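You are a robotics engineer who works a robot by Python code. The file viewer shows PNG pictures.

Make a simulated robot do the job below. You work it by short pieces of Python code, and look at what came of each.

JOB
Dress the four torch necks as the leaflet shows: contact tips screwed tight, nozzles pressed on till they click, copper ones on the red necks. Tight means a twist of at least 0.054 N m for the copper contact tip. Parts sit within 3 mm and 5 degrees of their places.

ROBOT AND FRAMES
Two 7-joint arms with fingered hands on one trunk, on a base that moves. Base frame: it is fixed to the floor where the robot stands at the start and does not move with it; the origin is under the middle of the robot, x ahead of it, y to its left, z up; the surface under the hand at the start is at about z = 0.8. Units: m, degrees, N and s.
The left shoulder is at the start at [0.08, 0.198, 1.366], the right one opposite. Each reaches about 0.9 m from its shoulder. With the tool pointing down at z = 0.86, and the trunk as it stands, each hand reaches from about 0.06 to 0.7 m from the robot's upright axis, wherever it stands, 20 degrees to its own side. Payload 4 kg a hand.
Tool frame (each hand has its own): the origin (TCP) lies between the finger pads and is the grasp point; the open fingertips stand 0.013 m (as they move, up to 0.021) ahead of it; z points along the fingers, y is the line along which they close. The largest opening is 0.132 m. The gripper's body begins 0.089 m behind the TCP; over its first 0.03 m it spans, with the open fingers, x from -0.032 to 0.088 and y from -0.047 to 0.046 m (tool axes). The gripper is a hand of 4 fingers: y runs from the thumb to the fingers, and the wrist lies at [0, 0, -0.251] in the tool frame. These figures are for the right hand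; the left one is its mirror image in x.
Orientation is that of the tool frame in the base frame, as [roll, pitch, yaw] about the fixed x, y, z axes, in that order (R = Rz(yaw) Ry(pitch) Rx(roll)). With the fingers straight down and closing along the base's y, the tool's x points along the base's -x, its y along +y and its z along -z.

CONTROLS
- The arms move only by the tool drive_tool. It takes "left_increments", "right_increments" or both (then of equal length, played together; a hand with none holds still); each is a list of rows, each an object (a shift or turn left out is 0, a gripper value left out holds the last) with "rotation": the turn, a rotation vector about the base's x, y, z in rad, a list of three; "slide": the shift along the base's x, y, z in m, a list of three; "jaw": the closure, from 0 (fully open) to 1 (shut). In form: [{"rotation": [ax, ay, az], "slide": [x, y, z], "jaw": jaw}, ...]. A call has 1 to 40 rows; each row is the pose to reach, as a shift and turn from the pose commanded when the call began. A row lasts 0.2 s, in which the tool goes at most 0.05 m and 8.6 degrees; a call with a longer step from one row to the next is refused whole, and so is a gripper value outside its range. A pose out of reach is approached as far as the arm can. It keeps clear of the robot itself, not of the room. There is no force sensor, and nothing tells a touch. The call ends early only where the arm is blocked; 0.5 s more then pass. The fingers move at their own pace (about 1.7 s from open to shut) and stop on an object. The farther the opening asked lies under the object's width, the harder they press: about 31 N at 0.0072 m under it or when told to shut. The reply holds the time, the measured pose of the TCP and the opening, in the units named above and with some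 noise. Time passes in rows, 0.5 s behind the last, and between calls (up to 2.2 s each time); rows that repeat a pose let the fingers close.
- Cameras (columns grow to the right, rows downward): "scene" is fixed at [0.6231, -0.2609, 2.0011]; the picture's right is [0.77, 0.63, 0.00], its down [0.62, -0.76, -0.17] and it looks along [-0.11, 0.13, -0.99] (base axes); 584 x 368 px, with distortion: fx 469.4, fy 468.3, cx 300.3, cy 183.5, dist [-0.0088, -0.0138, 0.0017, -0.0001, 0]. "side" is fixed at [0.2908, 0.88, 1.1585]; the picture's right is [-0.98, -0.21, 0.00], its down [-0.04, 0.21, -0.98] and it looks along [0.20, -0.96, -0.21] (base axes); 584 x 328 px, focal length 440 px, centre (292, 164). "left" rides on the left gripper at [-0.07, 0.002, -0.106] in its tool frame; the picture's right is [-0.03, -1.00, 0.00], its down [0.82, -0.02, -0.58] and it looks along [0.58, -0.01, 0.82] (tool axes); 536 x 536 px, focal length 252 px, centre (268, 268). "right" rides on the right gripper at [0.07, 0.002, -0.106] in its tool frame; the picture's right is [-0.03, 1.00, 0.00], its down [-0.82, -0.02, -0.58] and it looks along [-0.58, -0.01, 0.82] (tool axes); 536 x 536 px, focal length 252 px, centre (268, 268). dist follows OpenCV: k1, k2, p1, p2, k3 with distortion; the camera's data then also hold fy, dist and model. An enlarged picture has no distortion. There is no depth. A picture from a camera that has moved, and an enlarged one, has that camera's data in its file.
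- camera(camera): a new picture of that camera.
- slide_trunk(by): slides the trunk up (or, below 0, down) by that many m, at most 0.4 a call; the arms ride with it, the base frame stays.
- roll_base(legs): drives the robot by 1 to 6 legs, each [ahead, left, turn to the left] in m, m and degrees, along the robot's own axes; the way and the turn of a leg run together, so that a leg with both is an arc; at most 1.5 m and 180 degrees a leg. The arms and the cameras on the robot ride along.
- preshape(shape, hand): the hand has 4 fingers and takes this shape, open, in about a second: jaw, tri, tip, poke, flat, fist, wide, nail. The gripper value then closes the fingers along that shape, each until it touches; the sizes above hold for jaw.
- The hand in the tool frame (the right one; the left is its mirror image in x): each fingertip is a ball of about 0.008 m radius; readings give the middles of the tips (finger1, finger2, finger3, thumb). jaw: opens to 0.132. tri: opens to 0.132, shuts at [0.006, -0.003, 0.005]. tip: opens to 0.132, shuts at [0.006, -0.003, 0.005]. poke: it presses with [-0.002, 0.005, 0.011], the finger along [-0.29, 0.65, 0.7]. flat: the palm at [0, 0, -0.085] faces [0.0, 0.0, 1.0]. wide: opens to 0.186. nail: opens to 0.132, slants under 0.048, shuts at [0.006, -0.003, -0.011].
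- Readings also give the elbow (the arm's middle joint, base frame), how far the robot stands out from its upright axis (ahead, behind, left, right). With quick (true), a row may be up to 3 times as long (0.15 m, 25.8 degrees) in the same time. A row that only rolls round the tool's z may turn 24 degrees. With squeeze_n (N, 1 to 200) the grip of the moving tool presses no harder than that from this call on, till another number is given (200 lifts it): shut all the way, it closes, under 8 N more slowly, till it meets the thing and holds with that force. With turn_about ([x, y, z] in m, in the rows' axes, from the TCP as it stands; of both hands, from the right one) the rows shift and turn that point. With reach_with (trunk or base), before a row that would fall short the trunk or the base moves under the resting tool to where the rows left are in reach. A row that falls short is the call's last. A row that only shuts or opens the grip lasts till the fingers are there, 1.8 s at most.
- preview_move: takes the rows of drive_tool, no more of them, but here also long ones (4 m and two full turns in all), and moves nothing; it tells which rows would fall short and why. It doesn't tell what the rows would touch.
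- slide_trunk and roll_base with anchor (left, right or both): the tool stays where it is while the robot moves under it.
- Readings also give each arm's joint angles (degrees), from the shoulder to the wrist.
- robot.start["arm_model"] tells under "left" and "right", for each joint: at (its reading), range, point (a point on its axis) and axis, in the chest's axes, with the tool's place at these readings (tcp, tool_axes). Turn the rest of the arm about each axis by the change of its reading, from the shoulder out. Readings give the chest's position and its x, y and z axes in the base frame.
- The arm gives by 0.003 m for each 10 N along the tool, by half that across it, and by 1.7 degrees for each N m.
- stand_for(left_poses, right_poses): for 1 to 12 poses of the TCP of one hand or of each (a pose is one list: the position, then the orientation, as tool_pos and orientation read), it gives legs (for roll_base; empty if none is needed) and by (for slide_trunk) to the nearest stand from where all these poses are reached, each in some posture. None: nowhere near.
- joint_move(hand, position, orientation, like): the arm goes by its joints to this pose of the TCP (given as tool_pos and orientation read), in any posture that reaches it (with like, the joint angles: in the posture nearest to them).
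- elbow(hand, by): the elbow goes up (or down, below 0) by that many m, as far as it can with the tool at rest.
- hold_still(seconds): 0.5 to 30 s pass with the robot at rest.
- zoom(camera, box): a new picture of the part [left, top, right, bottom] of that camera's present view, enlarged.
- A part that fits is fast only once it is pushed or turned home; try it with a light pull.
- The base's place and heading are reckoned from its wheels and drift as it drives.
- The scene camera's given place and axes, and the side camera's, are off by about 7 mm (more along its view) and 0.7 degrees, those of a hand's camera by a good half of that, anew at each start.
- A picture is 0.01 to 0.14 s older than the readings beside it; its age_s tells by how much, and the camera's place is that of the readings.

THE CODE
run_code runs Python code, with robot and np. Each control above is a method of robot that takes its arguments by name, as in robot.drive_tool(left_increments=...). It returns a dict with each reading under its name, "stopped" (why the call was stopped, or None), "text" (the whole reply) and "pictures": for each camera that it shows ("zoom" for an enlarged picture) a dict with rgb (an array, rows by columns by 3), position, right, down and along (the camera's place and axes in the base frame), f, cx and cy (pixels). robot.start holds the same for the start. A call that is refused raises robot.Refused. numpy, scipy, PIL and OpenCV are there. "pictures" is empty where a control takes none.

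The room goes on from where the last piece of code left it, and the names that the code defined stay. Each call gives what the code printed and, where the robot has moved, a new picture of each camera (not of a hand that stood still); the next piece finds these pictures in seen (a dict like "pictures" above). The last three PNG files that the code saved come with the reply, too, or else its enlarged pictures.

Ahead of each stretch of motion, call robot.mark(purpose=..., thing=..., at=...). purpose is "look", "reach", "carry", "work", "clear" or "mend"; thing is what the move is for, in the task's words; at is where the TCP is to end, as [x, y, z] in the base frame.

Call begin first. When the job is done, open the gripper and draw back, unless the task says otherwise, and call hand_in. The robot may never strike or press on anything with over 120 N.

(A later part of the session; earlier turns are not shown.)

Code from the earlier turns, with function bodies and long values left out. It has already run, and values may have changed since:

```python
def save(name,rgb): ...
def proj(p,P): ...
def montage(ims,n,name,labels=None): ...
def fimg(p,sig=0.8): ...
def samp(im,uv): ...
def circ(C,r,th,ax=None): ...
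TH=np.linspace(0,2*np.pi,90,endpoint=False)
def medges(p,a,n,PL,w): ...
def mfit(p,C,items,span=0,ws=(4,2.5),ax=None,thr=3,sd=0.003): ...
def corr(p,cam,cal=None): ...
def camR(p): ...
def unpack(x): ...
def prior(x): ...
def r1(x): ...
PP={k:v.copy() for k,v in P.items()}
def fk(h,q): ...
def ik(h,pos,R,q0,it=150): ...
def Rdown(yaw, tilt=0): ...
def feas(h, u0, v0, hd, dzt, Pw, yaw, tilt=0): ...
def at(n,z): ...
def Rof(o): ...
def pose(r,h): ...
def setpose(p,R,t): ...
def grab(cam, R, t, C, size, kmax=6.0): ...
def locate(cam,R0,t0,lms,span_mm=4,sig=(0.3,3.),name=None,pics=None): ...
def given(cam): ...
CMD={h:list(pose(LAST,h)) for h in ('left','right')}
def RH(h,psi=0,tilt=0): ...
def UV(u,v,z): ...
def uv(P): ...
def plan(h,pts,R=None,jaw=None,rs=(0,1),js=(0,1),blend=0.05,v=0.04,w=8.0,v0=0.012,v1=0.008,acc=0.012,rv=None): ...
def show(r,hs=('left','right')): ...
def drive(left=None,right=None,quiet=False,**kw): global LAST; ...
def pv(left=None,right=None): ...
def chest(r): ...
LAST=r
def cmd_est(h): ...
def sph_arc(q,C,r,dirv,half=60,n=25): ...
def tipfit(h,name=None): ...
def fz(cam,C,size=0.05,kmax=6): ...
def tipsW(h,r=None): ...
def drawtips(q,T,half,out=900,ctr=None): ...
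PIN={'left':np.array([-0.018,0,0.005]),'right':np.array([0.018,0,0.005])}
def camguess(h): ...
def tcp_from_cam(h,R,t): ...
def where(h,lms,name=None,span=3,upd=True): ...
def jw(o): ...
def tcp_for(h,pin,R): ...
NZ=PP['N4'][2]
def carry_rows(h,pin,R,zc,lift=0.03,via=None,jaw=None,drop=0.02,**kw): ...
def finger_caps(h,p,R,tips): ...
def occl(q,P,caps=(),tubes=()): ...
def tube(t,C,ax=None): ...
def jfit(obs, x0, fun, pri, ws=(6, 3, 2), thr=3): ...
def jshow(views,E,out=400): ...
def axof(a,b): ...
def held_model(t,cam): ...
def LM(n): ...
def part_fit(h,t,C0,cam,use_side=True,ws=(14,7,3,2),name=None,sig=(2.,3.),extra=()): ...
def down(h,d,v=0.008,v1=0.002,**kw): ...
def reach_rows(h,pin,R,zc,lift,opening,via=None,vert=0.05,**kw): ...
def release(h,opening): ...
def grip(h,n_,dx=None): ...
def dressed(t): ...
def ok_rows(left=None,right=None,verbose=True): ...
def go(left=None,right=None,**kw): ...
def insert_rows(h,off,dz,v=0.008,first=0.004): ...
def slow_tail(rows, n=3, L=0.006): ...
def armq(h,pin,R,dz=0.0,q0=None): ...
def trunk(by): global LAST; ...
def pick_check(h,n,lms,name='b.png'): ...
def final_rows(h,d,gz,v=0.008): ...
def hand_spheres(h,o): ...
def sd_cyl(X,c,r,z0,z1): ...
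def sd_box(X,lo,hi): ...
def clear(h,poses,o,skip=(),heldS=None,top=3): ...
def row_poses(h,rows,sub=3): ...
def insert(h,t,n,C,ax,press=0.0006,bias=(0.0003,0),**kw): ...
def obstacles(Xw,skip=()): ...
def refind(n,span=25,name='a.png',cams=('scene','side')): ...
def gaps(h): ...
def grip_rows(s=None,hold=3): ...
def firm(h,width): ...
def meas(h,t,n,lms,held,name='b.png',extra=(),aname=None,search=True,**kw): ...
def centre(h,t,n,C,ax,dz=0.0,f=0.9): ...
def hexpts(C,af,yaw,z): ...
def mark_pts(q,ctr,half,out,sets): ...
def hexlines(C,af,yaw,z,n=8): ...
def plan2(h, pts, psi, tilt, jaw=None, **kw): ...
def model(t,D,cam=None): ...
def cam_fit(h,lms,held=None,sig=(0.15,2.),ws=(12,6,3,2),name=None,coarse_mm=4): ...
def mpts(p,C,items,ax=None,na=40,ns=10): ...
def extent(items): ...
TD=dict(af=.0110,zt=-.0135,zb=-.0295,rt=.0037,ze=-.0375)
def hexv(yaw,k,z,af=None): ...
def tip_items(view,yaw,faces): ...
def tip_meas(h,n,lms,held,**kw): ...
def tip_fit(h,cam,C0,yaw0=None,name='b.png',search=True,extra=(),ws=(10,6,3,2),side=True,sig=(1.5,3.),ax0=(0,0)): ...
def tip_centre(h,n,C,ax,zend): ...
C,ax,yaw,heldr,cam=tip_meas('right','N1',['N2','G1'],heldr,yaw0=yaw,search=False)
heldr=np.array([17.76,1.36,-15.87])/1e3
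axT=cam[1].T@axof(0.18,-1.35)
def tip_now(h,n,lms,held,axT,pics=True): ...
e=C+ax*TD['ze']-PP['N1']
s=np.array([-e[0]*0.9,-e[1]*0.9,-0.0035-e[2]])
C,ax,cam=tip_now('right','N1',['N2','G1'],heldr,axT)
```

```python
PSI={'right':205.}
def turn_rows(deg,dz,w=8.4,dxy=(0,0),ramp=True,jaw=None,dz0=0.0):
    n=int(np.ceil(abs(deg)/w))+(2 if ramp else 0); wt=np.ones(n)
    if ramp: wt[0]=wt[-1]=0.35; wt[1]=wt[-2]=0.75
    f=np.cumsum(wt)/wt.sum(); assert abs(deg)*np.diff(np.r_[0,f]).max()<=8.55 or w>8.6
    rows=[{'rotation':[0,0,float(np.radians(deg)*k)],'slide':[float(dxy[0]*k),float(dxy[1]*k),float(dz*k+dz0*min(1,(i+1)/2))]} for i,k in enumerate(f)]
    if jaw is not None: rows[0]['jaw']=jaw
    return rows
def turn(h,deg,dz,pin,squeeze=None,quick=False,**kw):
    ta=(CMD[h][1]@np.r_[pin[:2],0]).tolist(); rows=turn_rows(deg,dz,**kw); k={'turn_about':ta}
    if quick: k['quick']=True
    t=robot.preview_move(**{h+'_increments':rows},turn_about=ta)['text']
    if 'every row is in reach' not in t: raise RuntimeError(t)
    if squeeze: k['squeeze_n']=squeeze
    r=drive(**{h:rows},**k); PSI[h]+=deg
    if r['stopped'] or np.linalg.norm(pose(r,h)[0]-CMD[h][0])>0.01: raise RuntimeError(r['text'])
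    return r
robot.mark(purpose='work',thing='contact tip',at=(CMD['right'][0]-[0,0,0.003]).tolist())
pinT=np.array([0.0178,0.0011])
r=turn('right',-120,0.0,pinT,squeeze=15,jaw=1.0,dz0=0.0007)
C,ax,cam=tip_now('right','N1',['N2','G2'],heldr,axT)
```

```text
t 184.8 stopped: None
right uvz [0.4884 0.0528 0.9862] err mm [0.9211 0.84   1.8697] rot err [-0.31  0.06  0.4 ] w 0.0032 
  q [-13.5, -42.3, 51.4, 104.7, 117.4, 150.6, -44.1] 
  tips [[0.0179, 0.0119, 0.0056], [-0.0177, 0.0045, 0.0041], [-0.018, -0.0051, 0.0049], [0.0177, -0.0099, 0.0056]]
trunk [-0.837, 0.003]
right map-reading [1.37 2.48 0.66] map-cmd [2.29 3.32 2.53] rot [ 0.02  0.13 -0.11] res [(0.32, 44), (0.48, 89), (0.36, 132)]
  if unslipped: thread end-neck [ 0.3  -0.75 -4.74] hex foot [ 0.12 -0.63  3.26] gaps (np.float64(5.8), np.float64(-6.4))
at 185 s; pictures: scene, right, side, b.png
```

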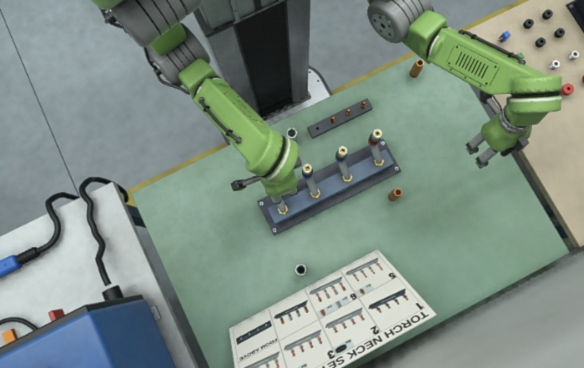

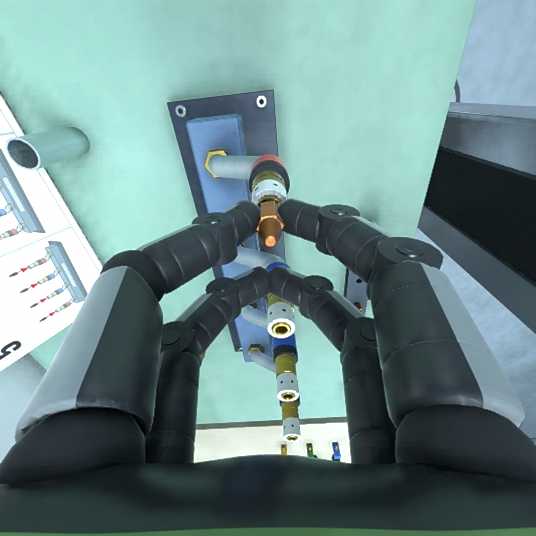

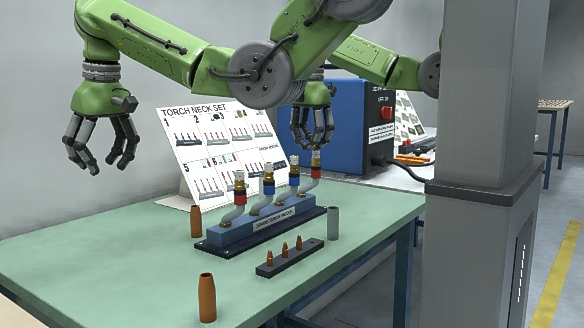

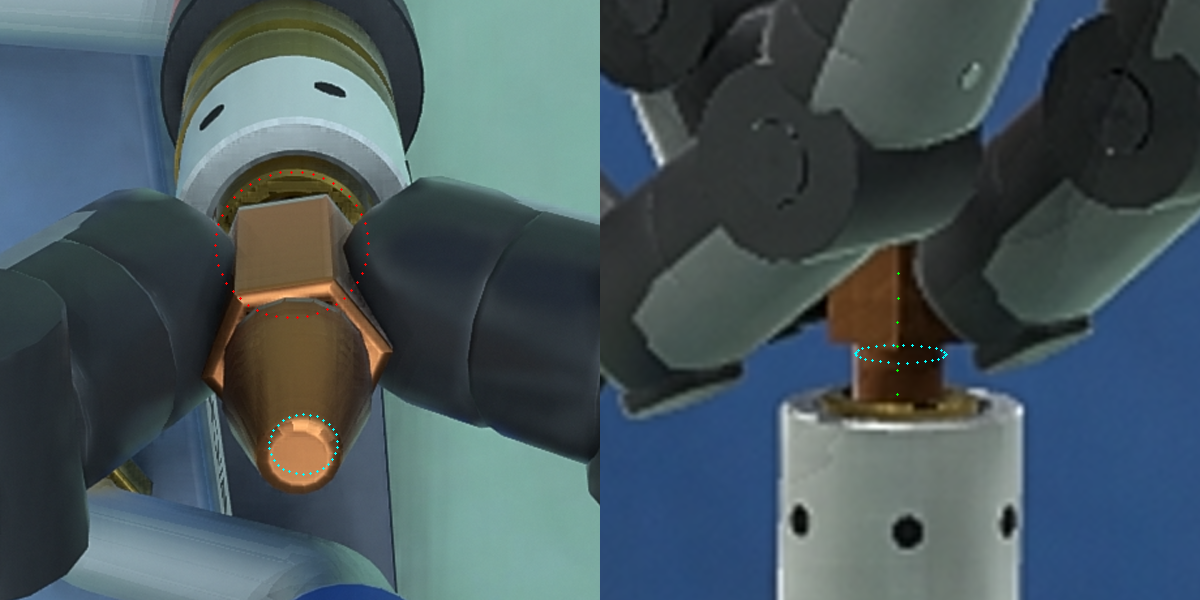

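```python
def tip_side(n,z0,name='a.png',yaw=None):
    q=fz('side',at(n,NZ+0.01),0.05); im=fimg(q,0.7); ax_px=proj(q,at(n,NZ))[0]; sc=(proj(q,at(n,NZ))-proj(q,at(n,NZ+.001)))[0,1]
    ctr=at(n,NZ+0.012); L=np.array([at(n,NZ+z*1e-3) for z in range(0,38,1)])
    out=mark_pts(q,ctr,60,960,[(L,(0,255,0)),(L[::5],(255,0,0))]); save(name,out); return q
q=tip_side('N1',0.005)
def tip_on_neck(h,n,cam,z0,yaw0=None,name='b.png'):
    # tip taken to be on the neck's axis: fit height, turn, and a small play
    p,Rt,R,tc=cam; caps=[(A,B,r-0.0012) for A,B,r in finger_caps(h,p,Rt,LAST[h+'_fingertips'])]; C0=at(n,NZ+z0-TD['zb'])
    qh=setpose(grab(h,R,tc,C0-[0,0,.016],0.045),R,tc); d=uv(tc-C0); az=np.degrees(np.arctan2(d[1],d[0]))
    fc=lambda yaw:[k for k in range(6) if np.cos(np.radians(yaw+60*k+30-az))>0.35]; out=[]
    for y0 in (np.arange(0,60,7.5) if yaw0 is None else yaw0+np.array([-6,0,6.])):
        F_=fc(y0); fun=lambda x,y0=y0,F_=F_:[(qh,C0+UV(*x[:3])/1e3,tip_items('h',y0+x[3],F_),None)]
        x,res,E=jfit([lambda x:(caps,[])],np.zeros(4),fun,lambda x:np.r_[x[:2]/0.04,x[2]/3,x[3]/10],(14,8,4,2))
        q,C,it,ax=fun(x)[0]; a,nn,PL,ID,P=mpts(q,C,it,ax); im=fimg(q); g=samp(im,a+1.2*nn)-samp(im,a-1.2*nn); s=np.sqrt(np.minimum(np.linalg.norm(g,axis=1),60))
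        out.append((s[ID>=100].mean()+s[ID<100].mean(),y0,x,res,E,fun))
    out.sort(key=lambda o:-o[0]); sc,y0,x,res,E,fun=out[0]
    print('  tip on neck: hex foot z',round(z0*1e3+x[2],2),'play',x[:2].round(2),'yaw',round((y0+x[3])%60,1),'yaw-psi',round((y0+x[3]-PSI[h])%60,1),res)
    if name: montage(jshow(fun(x),E,600),1,name)
    return z0+x[2]/1e3,y0+x[3]
z,yw=tip_on_neck('right','N1',cam,0.005)
```

```text
tip on neck: hex foot z 4.09 play [-0.03  0.  ] yaw 2.7 yaw-psi 37.7 [(1.44, 98)]
at 185 s; pictures: a.png, b.png
```

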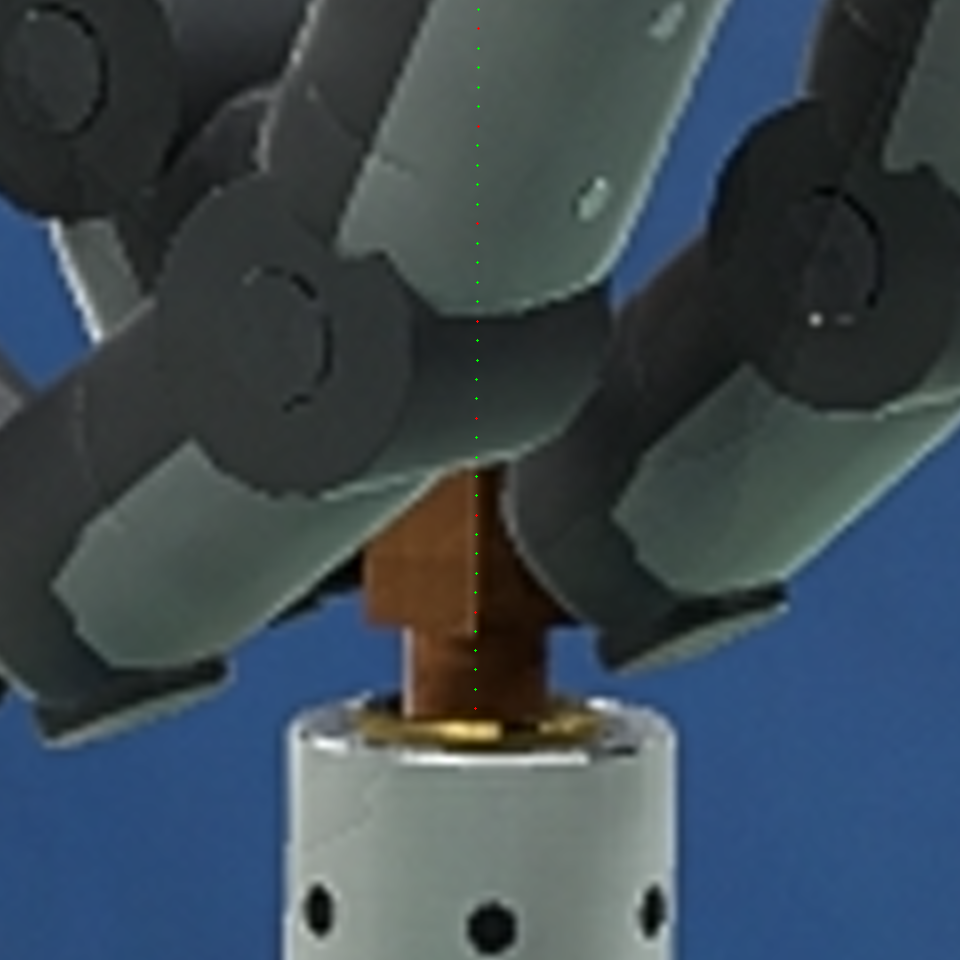

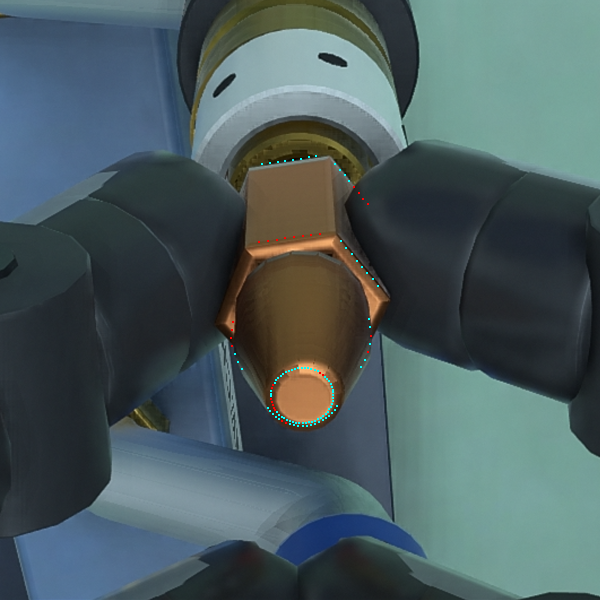

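```python
r=turn('right',-205,-0.0006,pinT)
def neck_check(h,n,lms,z0,yaw0=None):
    cam=cam_fit(h,[n]+lms,('T',np.r_[PIN[h][:2],-0.014])); z,yw=tip_on_neck(h,n,cam,z0,yaw0); tip_side(n,z0)
    d=uv(cam[0]+cam[1]@np.r_[pinT[0]*(1 if h=='right' else -1),pinT[1],0.005]-PP[n])*1e3; print('  pinch-neck top',d.round(2),'gaps',gaps(h))
    return z,yw,d,cam
z,yw,d,cam=neck_check('right','N1',['N2','G2','G1'],0.0035)
```

```text
t 190.5 stopped: None
right uvz [0.4756 0.0211 0.9855] err mm [0.6178 1.5873 1.7697] rot err [-0.22 -0.03  0.3 ] w 0.0034 
  q [-5.9, -33.4, 31.8, 120.1, 104.5, 165.2, 140.3] 
  tips [[0.0183, 0.011, 0.0062], [-0.0177, 0.0045, 0.0041], [-0.018, -0.0051, 0.0049], [0.0177, -0.0099, 0.0056]]
trunk [-0.837, 0.003]
right map-reading [2.2  2.05 1.13] map-cmd [2.82 3.64 2.9 ] rot [ 0.07 -0.02  0.1 ] res [(0.35, 44), (0.28, 39), (0.29, 54), (0.4, 131)]
  tip on neck: hex foot z 4.23 play [0. 0.] yaw 29.5 yaw-psi 29.5 [(0.83, 101)]
  pinch-neck top [ 0.06  0.02 11.54] gaps (np.float64(4.9), np.float64(-6.4))
at 190 s; pictures: scene, right, side, b.png, a.png
```

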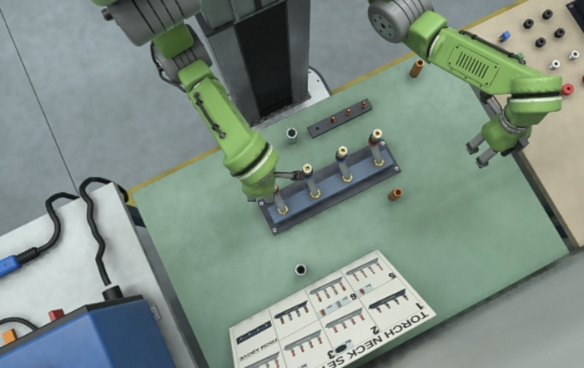

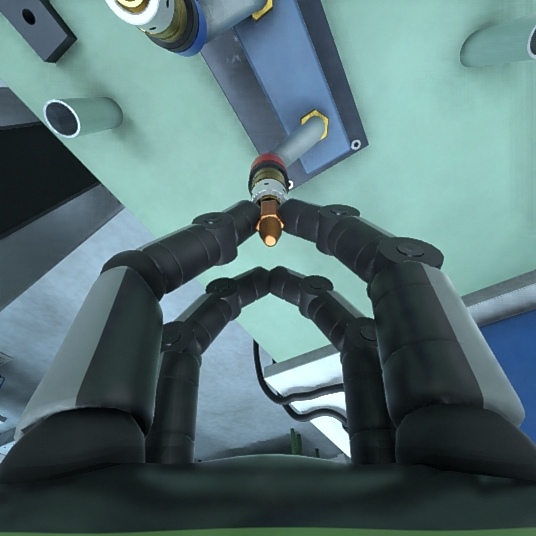

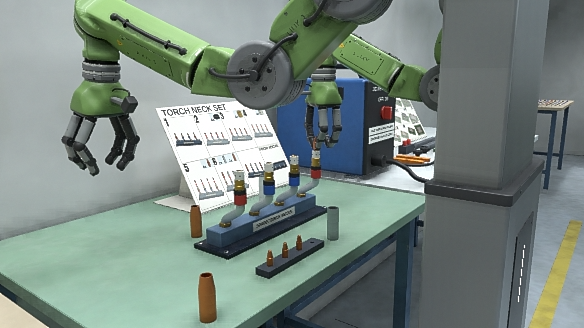

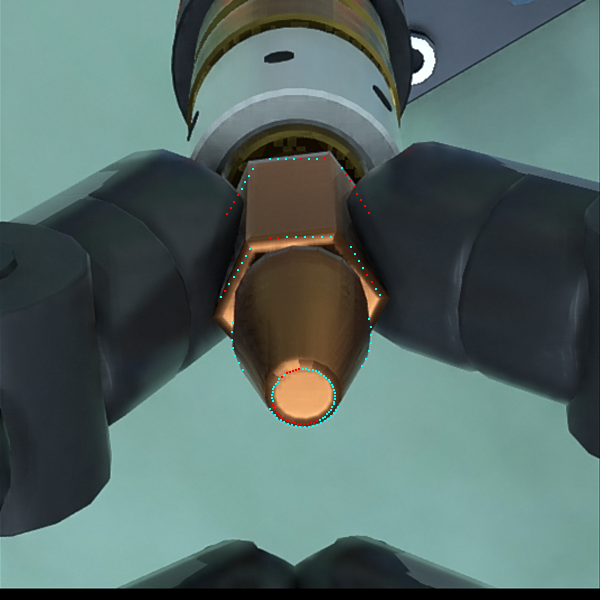

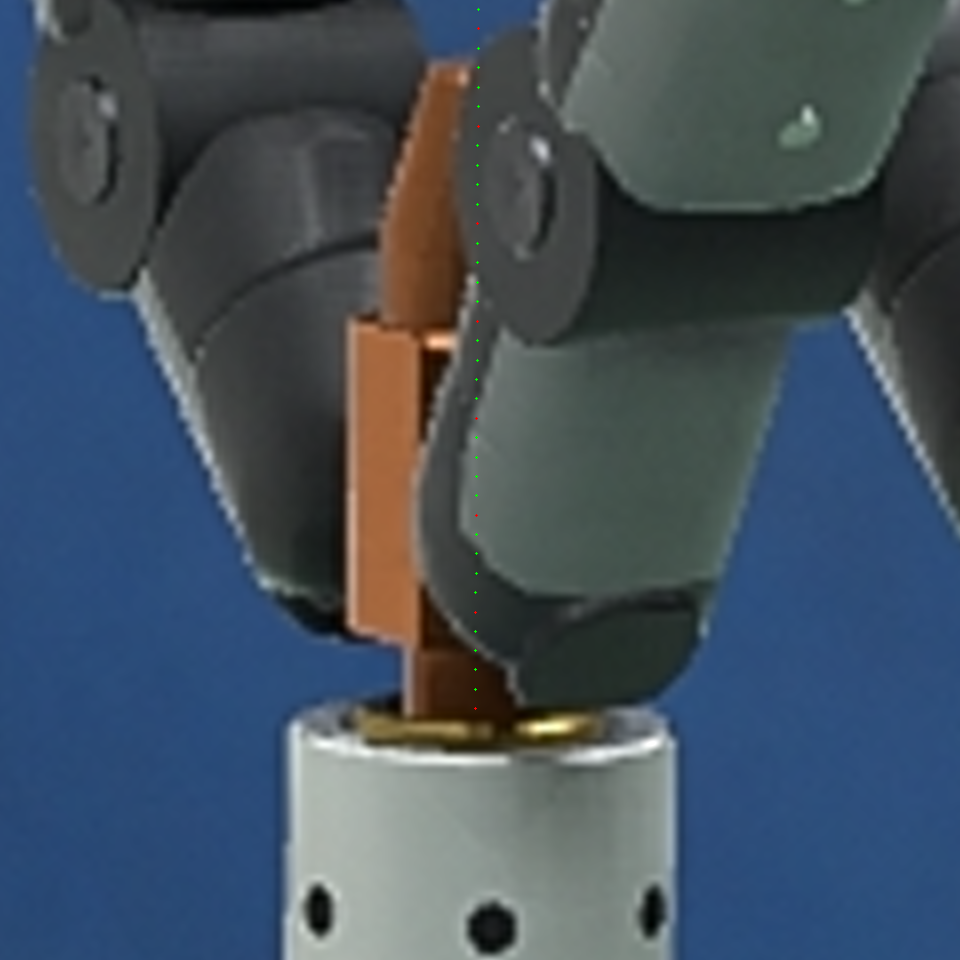

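```python
print(TD)
print(LAST['text'])
print(tip_side('N1',4.0) is None)
```

```text
{'af': 0.011, 'zt': -0.0135, 'zb': -0.0295, 'rt': 0.0037, 'ze': -0.0375}
t: 190.5
left_tool_pos: [0.7902, 0.1876, 0.9986]
left_orientation: [179.8, -9.6, -24.7]
left_grip_width: 0.0352
left_shape: tri
left_fingertips: [[-0.0178, 0.0249, 0.0051], [0.0186, 0.0246, 0.0045], [0.0184, -0.0248, 0.0046], [-0.0182, -0.025, 0.0049]]
left_joint angles: [17.4, -18.6, 52.6, 80.6, 133.8, 133.5, 24.2]
left_elbow: [0.4598, 0.2444, 1.1553]
right_tool_pos: [0.4409, -0.1796, 0.9855]
right_orientation: [179.8, 0.1, 35.6]
right_grip_width: 0.0034
right_shape: jaw
right_fingertips: [[0.0183, 0.011, 0.0062], [-0.0177, 0.0045, 0.0041], [-0.018, -0.0051, 0.0049], [0.0177, -0.0099, 0.0056]]
right_joint angles: [-5.9, -33.4, 31.8, 120.1, 104.5, 165.2, 140.3]
right_elbow: [0.1698, -0.0904, 1.1219]
right joints allow a turn about the tool's z of: [30.0, -340.0]
trunk travel left (down, up): [-0.837, 0.003]
robot x, y, heading: [0.2357, 0.107, -24.6]
stands out: [0.498, 0.275, 0.371, 0.275]
chest position: [0.2391, 0.1057, 1.4308]
chest axes: [[0.9093, -0.4162, -0.0011], [0.4162, 0.9093, -0.0009], [0.0014, 0.0004, 1.0]]
False
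at 190 s; pictures: a.png
```

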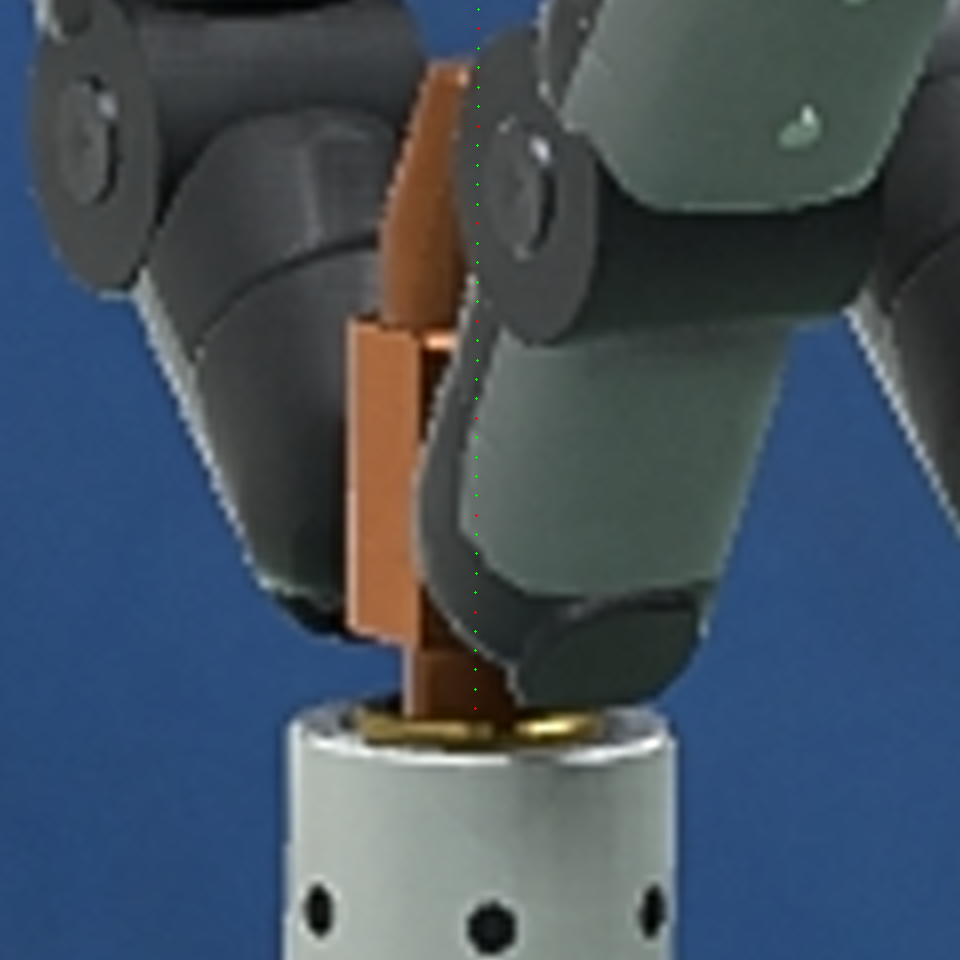

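```python
z,yw,d,cam=neck_check('right','N1',['N2','N3'],0.004)
print(z,yw%60)
```

```text
right map-reading [2.31 2.08 1.33] map-cmd [2.92 3.67 3.1 ] rot [ 0.03 -0.    0.03] res [(0.31, 44), (0.28, 37), None]
  tip on neck: hex foot z 4.24 play [ 0.01 -0.  ] yaw 28.4 yaw-psi 28.4 [(0.89, 103)]
  pinch-neck top [ 0.15  0.06 11.73] gaps (np.float64(4.9), np.float64(-6.4))
0.004238169144789294 28.36884226466809
at 190 s; pictures: b.png, a.png
```

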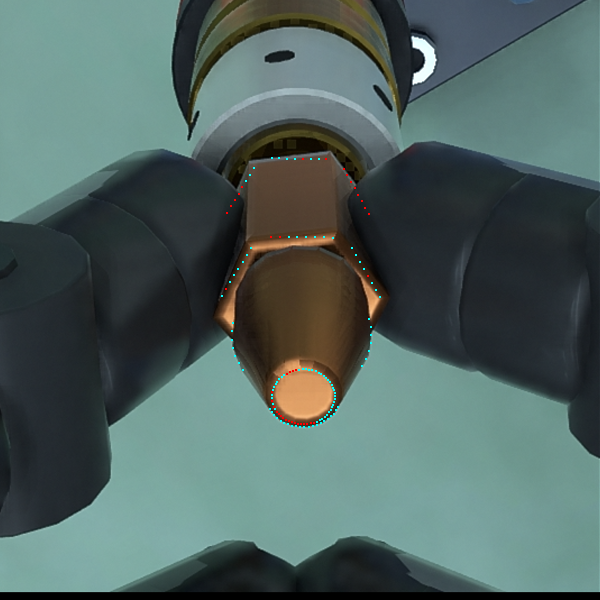

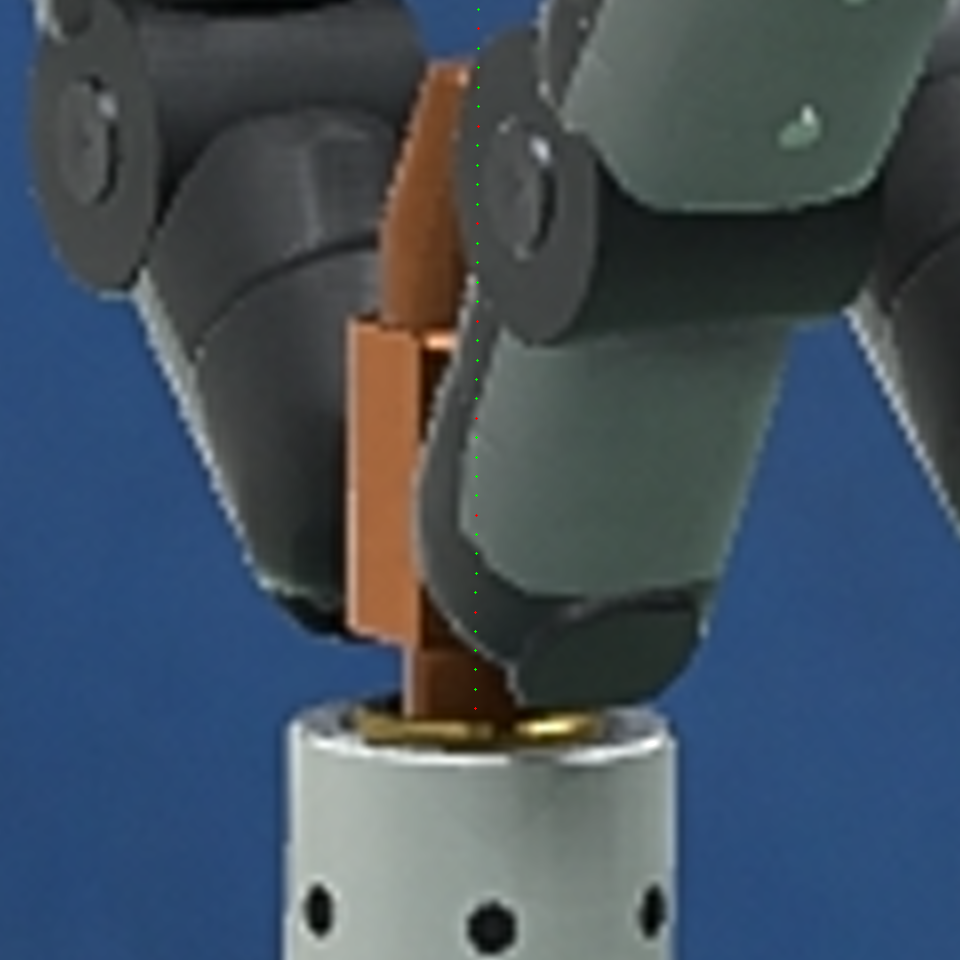

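```python
def wind_back(h,deg,dz=0.0,dxy=(0,0),opening=0.026,w=15):
    pin=np.r_[pinT[0]*(1 if h=='right' else -1),pinT[1],0]; ta=(CMD[h][1]@pin).tolist()
    rows=turn_rows(deg,0,w=w,dxy=dxy,dz0=dz)
    pv=turn_rows(deg,0,w=8.6*1.2,dxy=dxy,dz0=dz)
    t=robot.preview_move(**{h+'_increments':rows},turn_about=ta)['text']
    if 'every row is in reach' not in t: raise RuntimeError(t)
    r=drive(**{h:[{'jaw':jw(opening)}]+rows},turn_about=ta,quick=True); PSI[h]+=deg
    if r['stopped'] or np.linalg.norm(pose(r,h)[0]-CMD[h][0])>0.01: raise RuntimeError(r['text'])
    return r
robot.mark(purpose='work',thing='contact tip on the first red neck',at=[float(x) for x in tcp_for('right',at('N1',NZ+0.0115),RH('right',208.4))])
r=wind_back('right',328.4,dz=0.0014)
print(r['text'])
z,yw,d,cam=neck_check('right','N1',['N2','N3'],0.004)
```

```text
t 196.8 stopped: None
right uvz [0.4682 0.027  0.985 ] err mm [-0.5122  0.1463 -0.1303] rot err [0.09 0.11 0.3 ] w 0.0269 
  q [-8.1, -65.7, 76.3, 93.1, 132.7, 130.6, -157.8] 
  tips [[0.0181, 0.0212, 0.0054], [-0.0183, 0.0208, 0.0054], [-0.0171, -0.0199, 0.0047], [0.0183, -0.0216, 0.0046]]
trunk [-0.841, -0.001]
t: 196.8
left_tool_pos: [0.7896, 0.1873, 0.9991]
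left_orientation: [179.9, -9.6, -24.8]
left_grip_width: 0.0352
left_shape: tri
left_fingertips: [[-0.0178, 0.0249, 0.0051], [0.0186, 0.0246, 0.0045], [0.0184, -0.0248, 0.0046], [-0.0182, -0.025, 0.0049]]
left_joint angles: [17.4, -20.9, 57.7, 77.1, 134.6, 132.3, 25.0]
left_elbow: [0.4598, 0.2436, 1.1568]
right_tool_pos: [0.4366, -0.1711, 0.985]
right_orientation: [-179.9, 0.1, 4.0]
right_grip_width: 0.0269
right_shape: jaw
right_fingertips: [[0.0181, 0.0212, 0.0054], [-0.0183, 0.0208, 0.0054], [-0.0171, -0.0199, 0.0047], [0.0183, -0.0216, 0.0046]]
right_joint angles: [-8.1, -65.7, 76.3, 93.1, 132.7, 130.6, -157.8]
right_elbow: [0.1447, -0.0829, 1.1976]
right joints allow a turn about the tool's z of: [350.0, -10.0]
trunk travel left (down, up): [-0.841, -0.001]
robot x, y, heading: [0.2356, 0.107, -24.6]
stands out: [0.499, 0.275, 0.37, 0.278]
chest position: [0.2375, 0.1046, 1.4269]
chest axes: [[0.9092, -0.4163, -0.0009], [0.4163, 0.9092, -0.0002], [0.001, -0.0002, 1.0]]
right map-reading [1.4  3.38 1.43] map-cmd [0.89 3.53 1.3 ] rot [-0.06 -0.04  0.11] res [(0.7, 50), (0.57, 130), None]
  tip on neck: hex foot z 3.42 play [-0.    0.02] yaw 30.6 yaw-psi 2.2 [(1.29, 111)]
  pinch-neck top [-1.87 -0.06 11.3 ] gaps (np.float64(26.8), np.float64(24.7))
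at 197 s; pictures: scene, right, side, b.png, a.png
```

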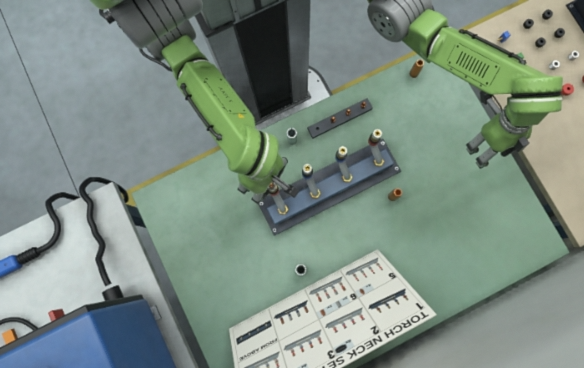

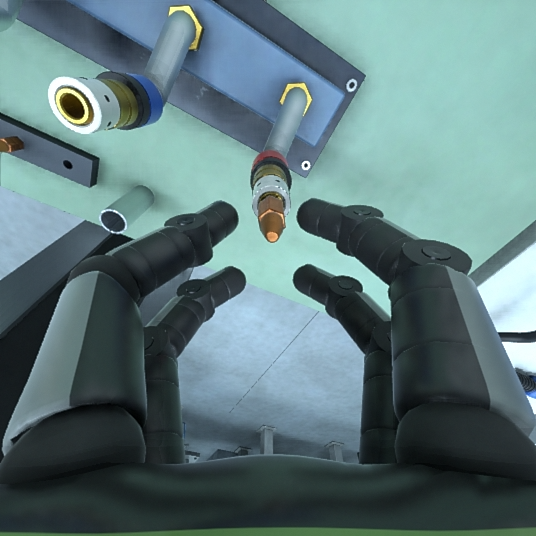

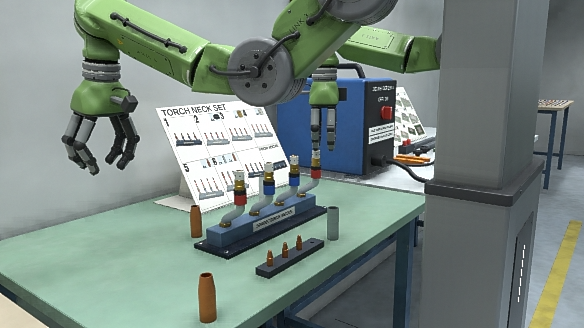

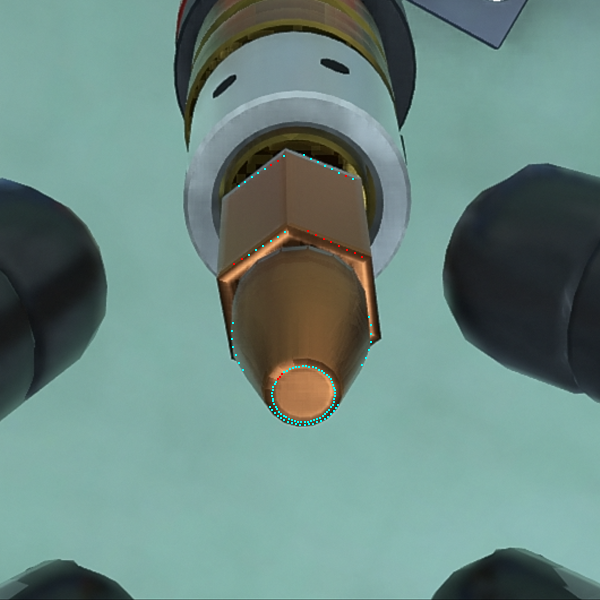

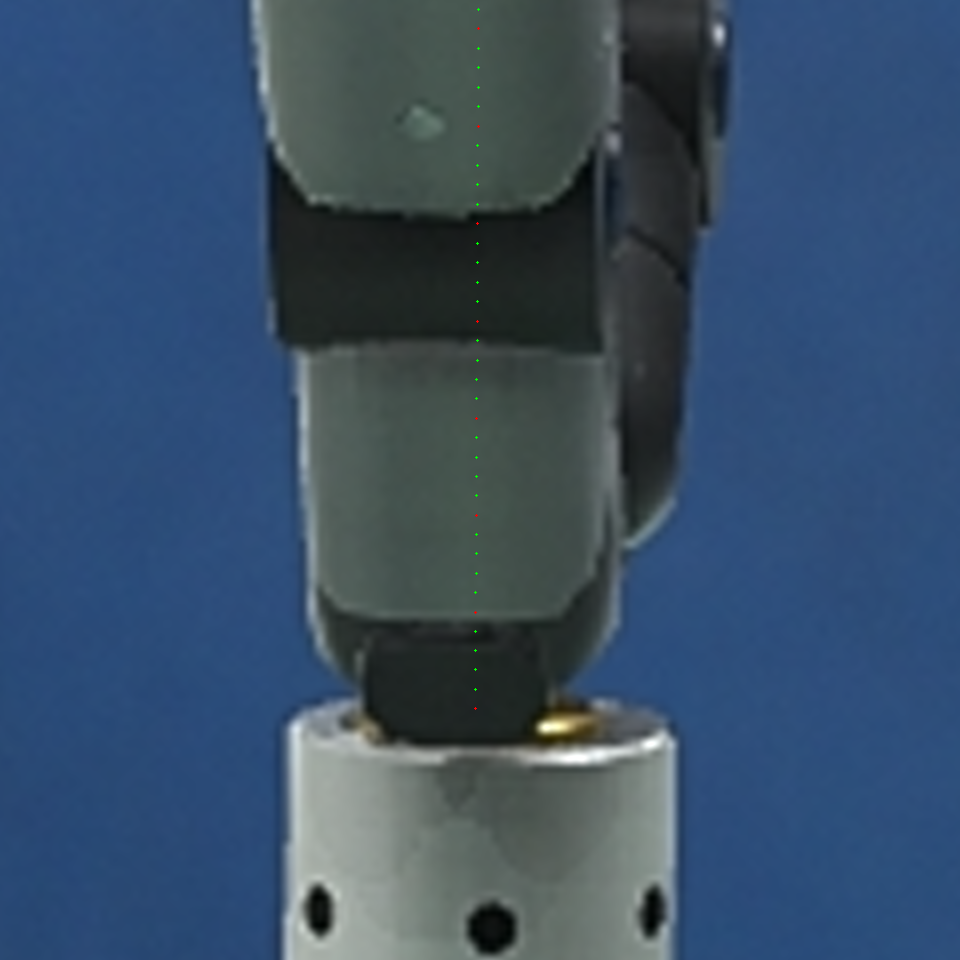

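```python
def stroke(h,deg,d=(0,0,0),pitch=0.00125,squeeze=15,w=11.5,hold=2):
    # centre by d (base, m), grip, and turn by deg (negative: clockwise) round the pinch
    pin=np.r_[pinT[0]*(1 if h=='right' else -1),pinT[1],0]; ta=(CMD[h][1]@pin).tolist(); d=np.array(d,float)
    pre=([{'slide':(d*0.6).tolist()},{'slide':d.tolist()}] if np.linalg.norm(d)>2e-4 else [])
    pre+=[{'slide':d.tolist(),'jaw':1.0}]*(1+hold)
    tr=turn_rows(deg,deg/360*pitch,w=w)
    for x in tr: x['slide']=(np.array(x['slide'])+d).tolist()
    rows=pre+tr; assert len(rows)<=40,len(rows)
    t=robot.preview_move(**{h+'_increments':rows},turn_about=ta)['text']
    if 'every row is in reach' not in t: raise RuntimeError(t)
    r=drive(**{h:rows},turn_about=ta,quick=True,squeeze_n=squeeze); PSI[h]+=deg
    if r['stopped'] or np.linalg.norm(pose(r,h)[0]-CMD[h][0])>0.01: raise RuntimeError(r['text'])
    return r
print(UV(1,0,0)-UV(0,0,0), uv(np.array([1.,0,0])))
dd=UV(0.0016,0.0,0.0002)
print(dd)
robot.mark(purpose='work',thing='contact tip on the first red neck',at=[float(x) for x in tcp_for('right',at('N1',NZ+0.0105),RH('right',-127))])
r=stroke('right',-335,dd)
print(r["right joints allow a turn about the tool's z of"])
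z,yw,d,cam=neck_check('right','N1',['N2','N3'],0.003)
```

```text
[ 0.9085 -0.4178  0.    ] [0.9085 0.4178 0.    ]
[ 0.0015 -0.0007  0.0002]
t 205.5 stopped: None
right uvz [0.4744 0.0209 0.9843] err mm [-0.5963  0.2183  0.1329] rot err [ 0.08  0.27 -0.  ] w 0.0045 
  q [-6.2, -34.6, 34.0, 118.6, 104.8, 165.0, 147.6] 
  tips [[0.018, 0.0102, 0.0051], [-0.0183, 0.0054, 0.0042], [-0.018, -0.0047, 0.0047], [0.0184, -0.0112, 0.0054]]
trunk [-0.837, 0.003]
[20.0, -340.0]
right map-reading [2.09 2.41 1.69] map-cmd [1.5  2.62 1.82] rot [-0.04 -0.08  0.05] res [(0.33, 45), (0.29, 89), None]
  tip on neck: hex foot z 2.67 play [ 0.02 -0.02] yaw 9.3 yaw-psi 15.9 [(1.27, 99)]
  pinch-neck top [ 0.38 -1.04 10.83] gaps (np.float64(5.4), np.float64(-5.9))
at 205 s; pictures: scene, right, side, b.png, a.png
```

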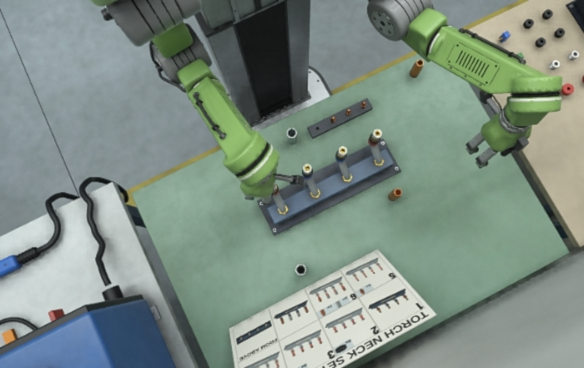

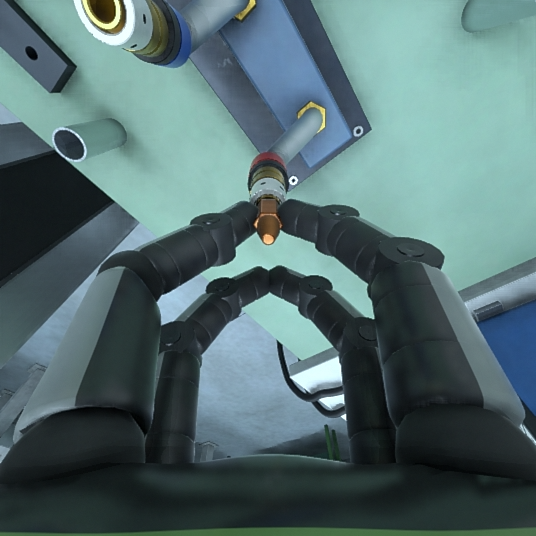

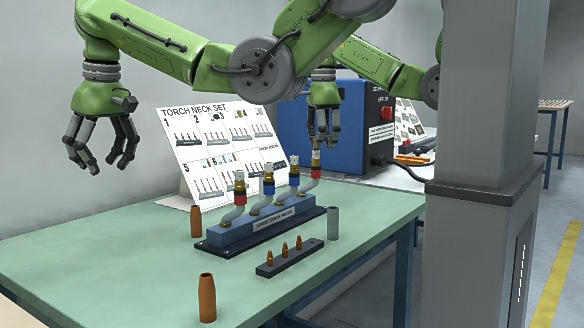

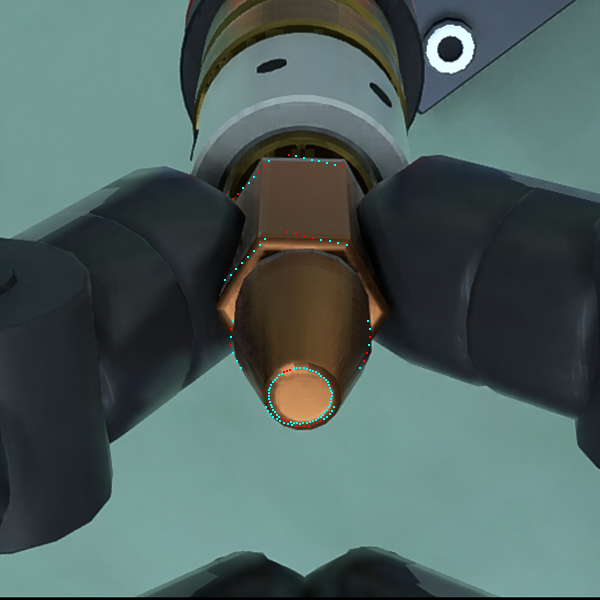

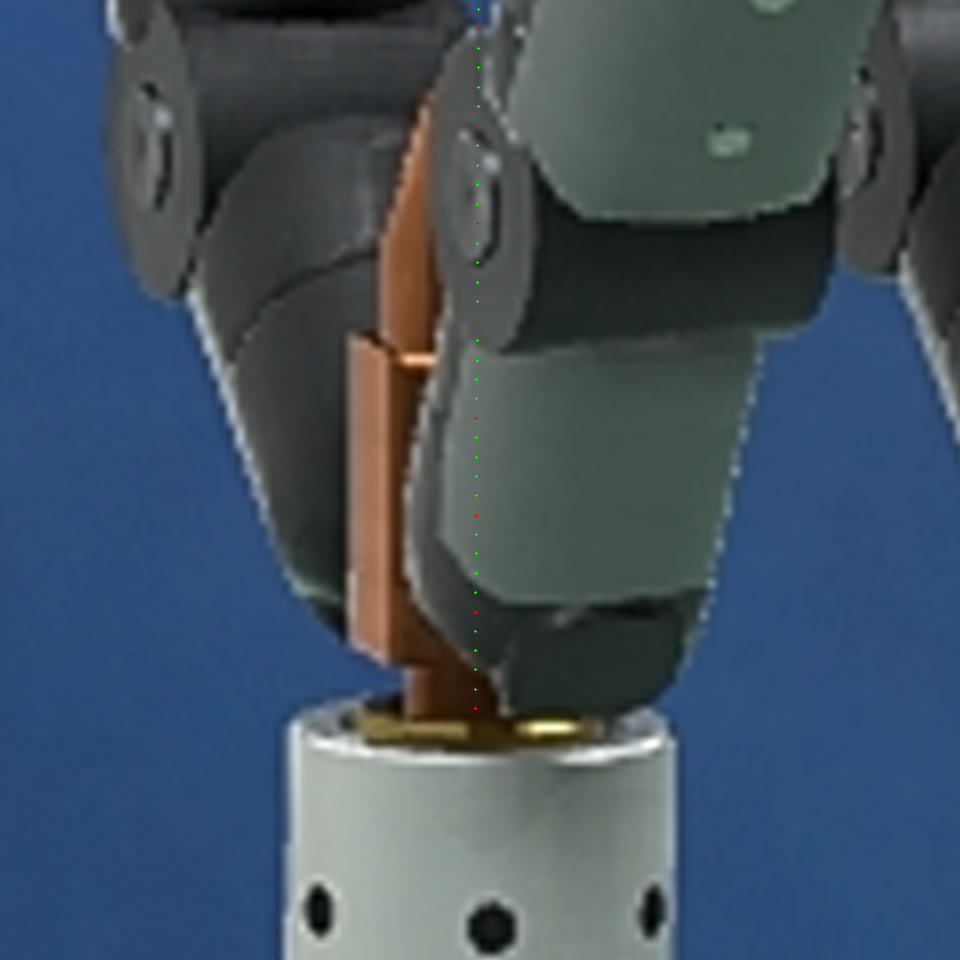

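```python
def pinch_off(h,n,lms):
    cam=cam_fit(h,[n]+lms,('T',np.r_[PIN[h][:2],-0.014]))
    d=uv(cam[0]+cam[1]@np.r_[pinT[0]*(1 if h=='right' else -1),pinT[1],0.005]-PP[n])*1e3; print('  pinch-neck top',d.round(2),'gaps',gaps(h)); return d,cam
robot.mark(purpose='work',thing='contact tip on the first red neck',at=[float(x) for x in tcp_for('right',at('N1',NZ+0.0105),RH('right',-137))])
r=wind_back('right',324,dz=0.0008)
d,cam=pinch_off('right','N1',['N2','N3'])
z,yw=tip_on_neck('right','N1',cam,0.0027)
assert np.abs(d[:2]).max()<3
dd=UV(-d[0]*0.8e-3,-d[1]*0.8e-3,0)
r=stroke('right',-335,dd,squeeze=20)
print(r["right joints allow a turn about the tool's z of"])
z,yw,d,cam=neck_check('right','N1',['N2','N3'],0.0016)
```

```text
t 211.7 stopped: None
right uvz [0.4693 0.0304 0.9838] err mm [ 0.2063  0.3278 -1.1671] rot err [ 0.19 -0.12  0.2 ] w 0.0257 
  q [-8.5, -67.7, 79.1, 90.9, 134.6, 127.9, -144.6] 
  tips [[0.0176, 0.0205, 0.0052], [-0.0181, 0.021, 0.0053], [-0.018, -0.0197, 0.0049], [0.0182, -0.021, 0.0048]]
trunk [-0.84, 0.0]
right map-reading [2.39 2.32 1.52] map-cmd [2.59 2.65 0.35] rot [-0.14  0.07  0.13] res [(0.92, 23), (0.53, 129), (1.42, 11)]
  pinch-neck top [ 1.46 -0.95 10.22] gaps (np.float64(25.5), np.float64(24.7))
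  tip on neck: hex foot z 0.29 play [ 0.   -0.01] yaw 20.8 yaw-psi 3.4 [(0.99, 62)]
t 220.1 stopped: None
right uvz [0.4708 0.0255 0.9822] err mm [-0.5571  1.5607 -1.6039] rot err [ 0.03 -0.1   0.1 ] w 0.0034 
  q [-6.8, -40.1, 41.1, 114.9, 113.2, 156.0, 167.4] 
  tips [[0.0175, 0.0115, 0.0048], [-0.0171, 0.0056, 0.0045], [-0.0173, -0.0032, 0.0055], [0.0184, -0.0088, 0.0055]]
trunk [-0.837, 0.003]
[10.0, -360.0]
right map-reading [2.52 1.18 2.18] map-cmd [1.96 2.74 0.58] rot [-0.03 -0.03  0.02] res [(0.4, 44), (0.46, 129), None]
  tip on neck: hex foot z 1.83 play [-0.02  0.02] yaw 2.0 yaw-psi 19.6 [(0.91, 95)]
  pinch-neck top [-0.33 -0.12  9.32] gaps (np.float64(4.3), np.float64(-7.2))
at 220 s; pictures: scene, right, side, b.png, a.png
```

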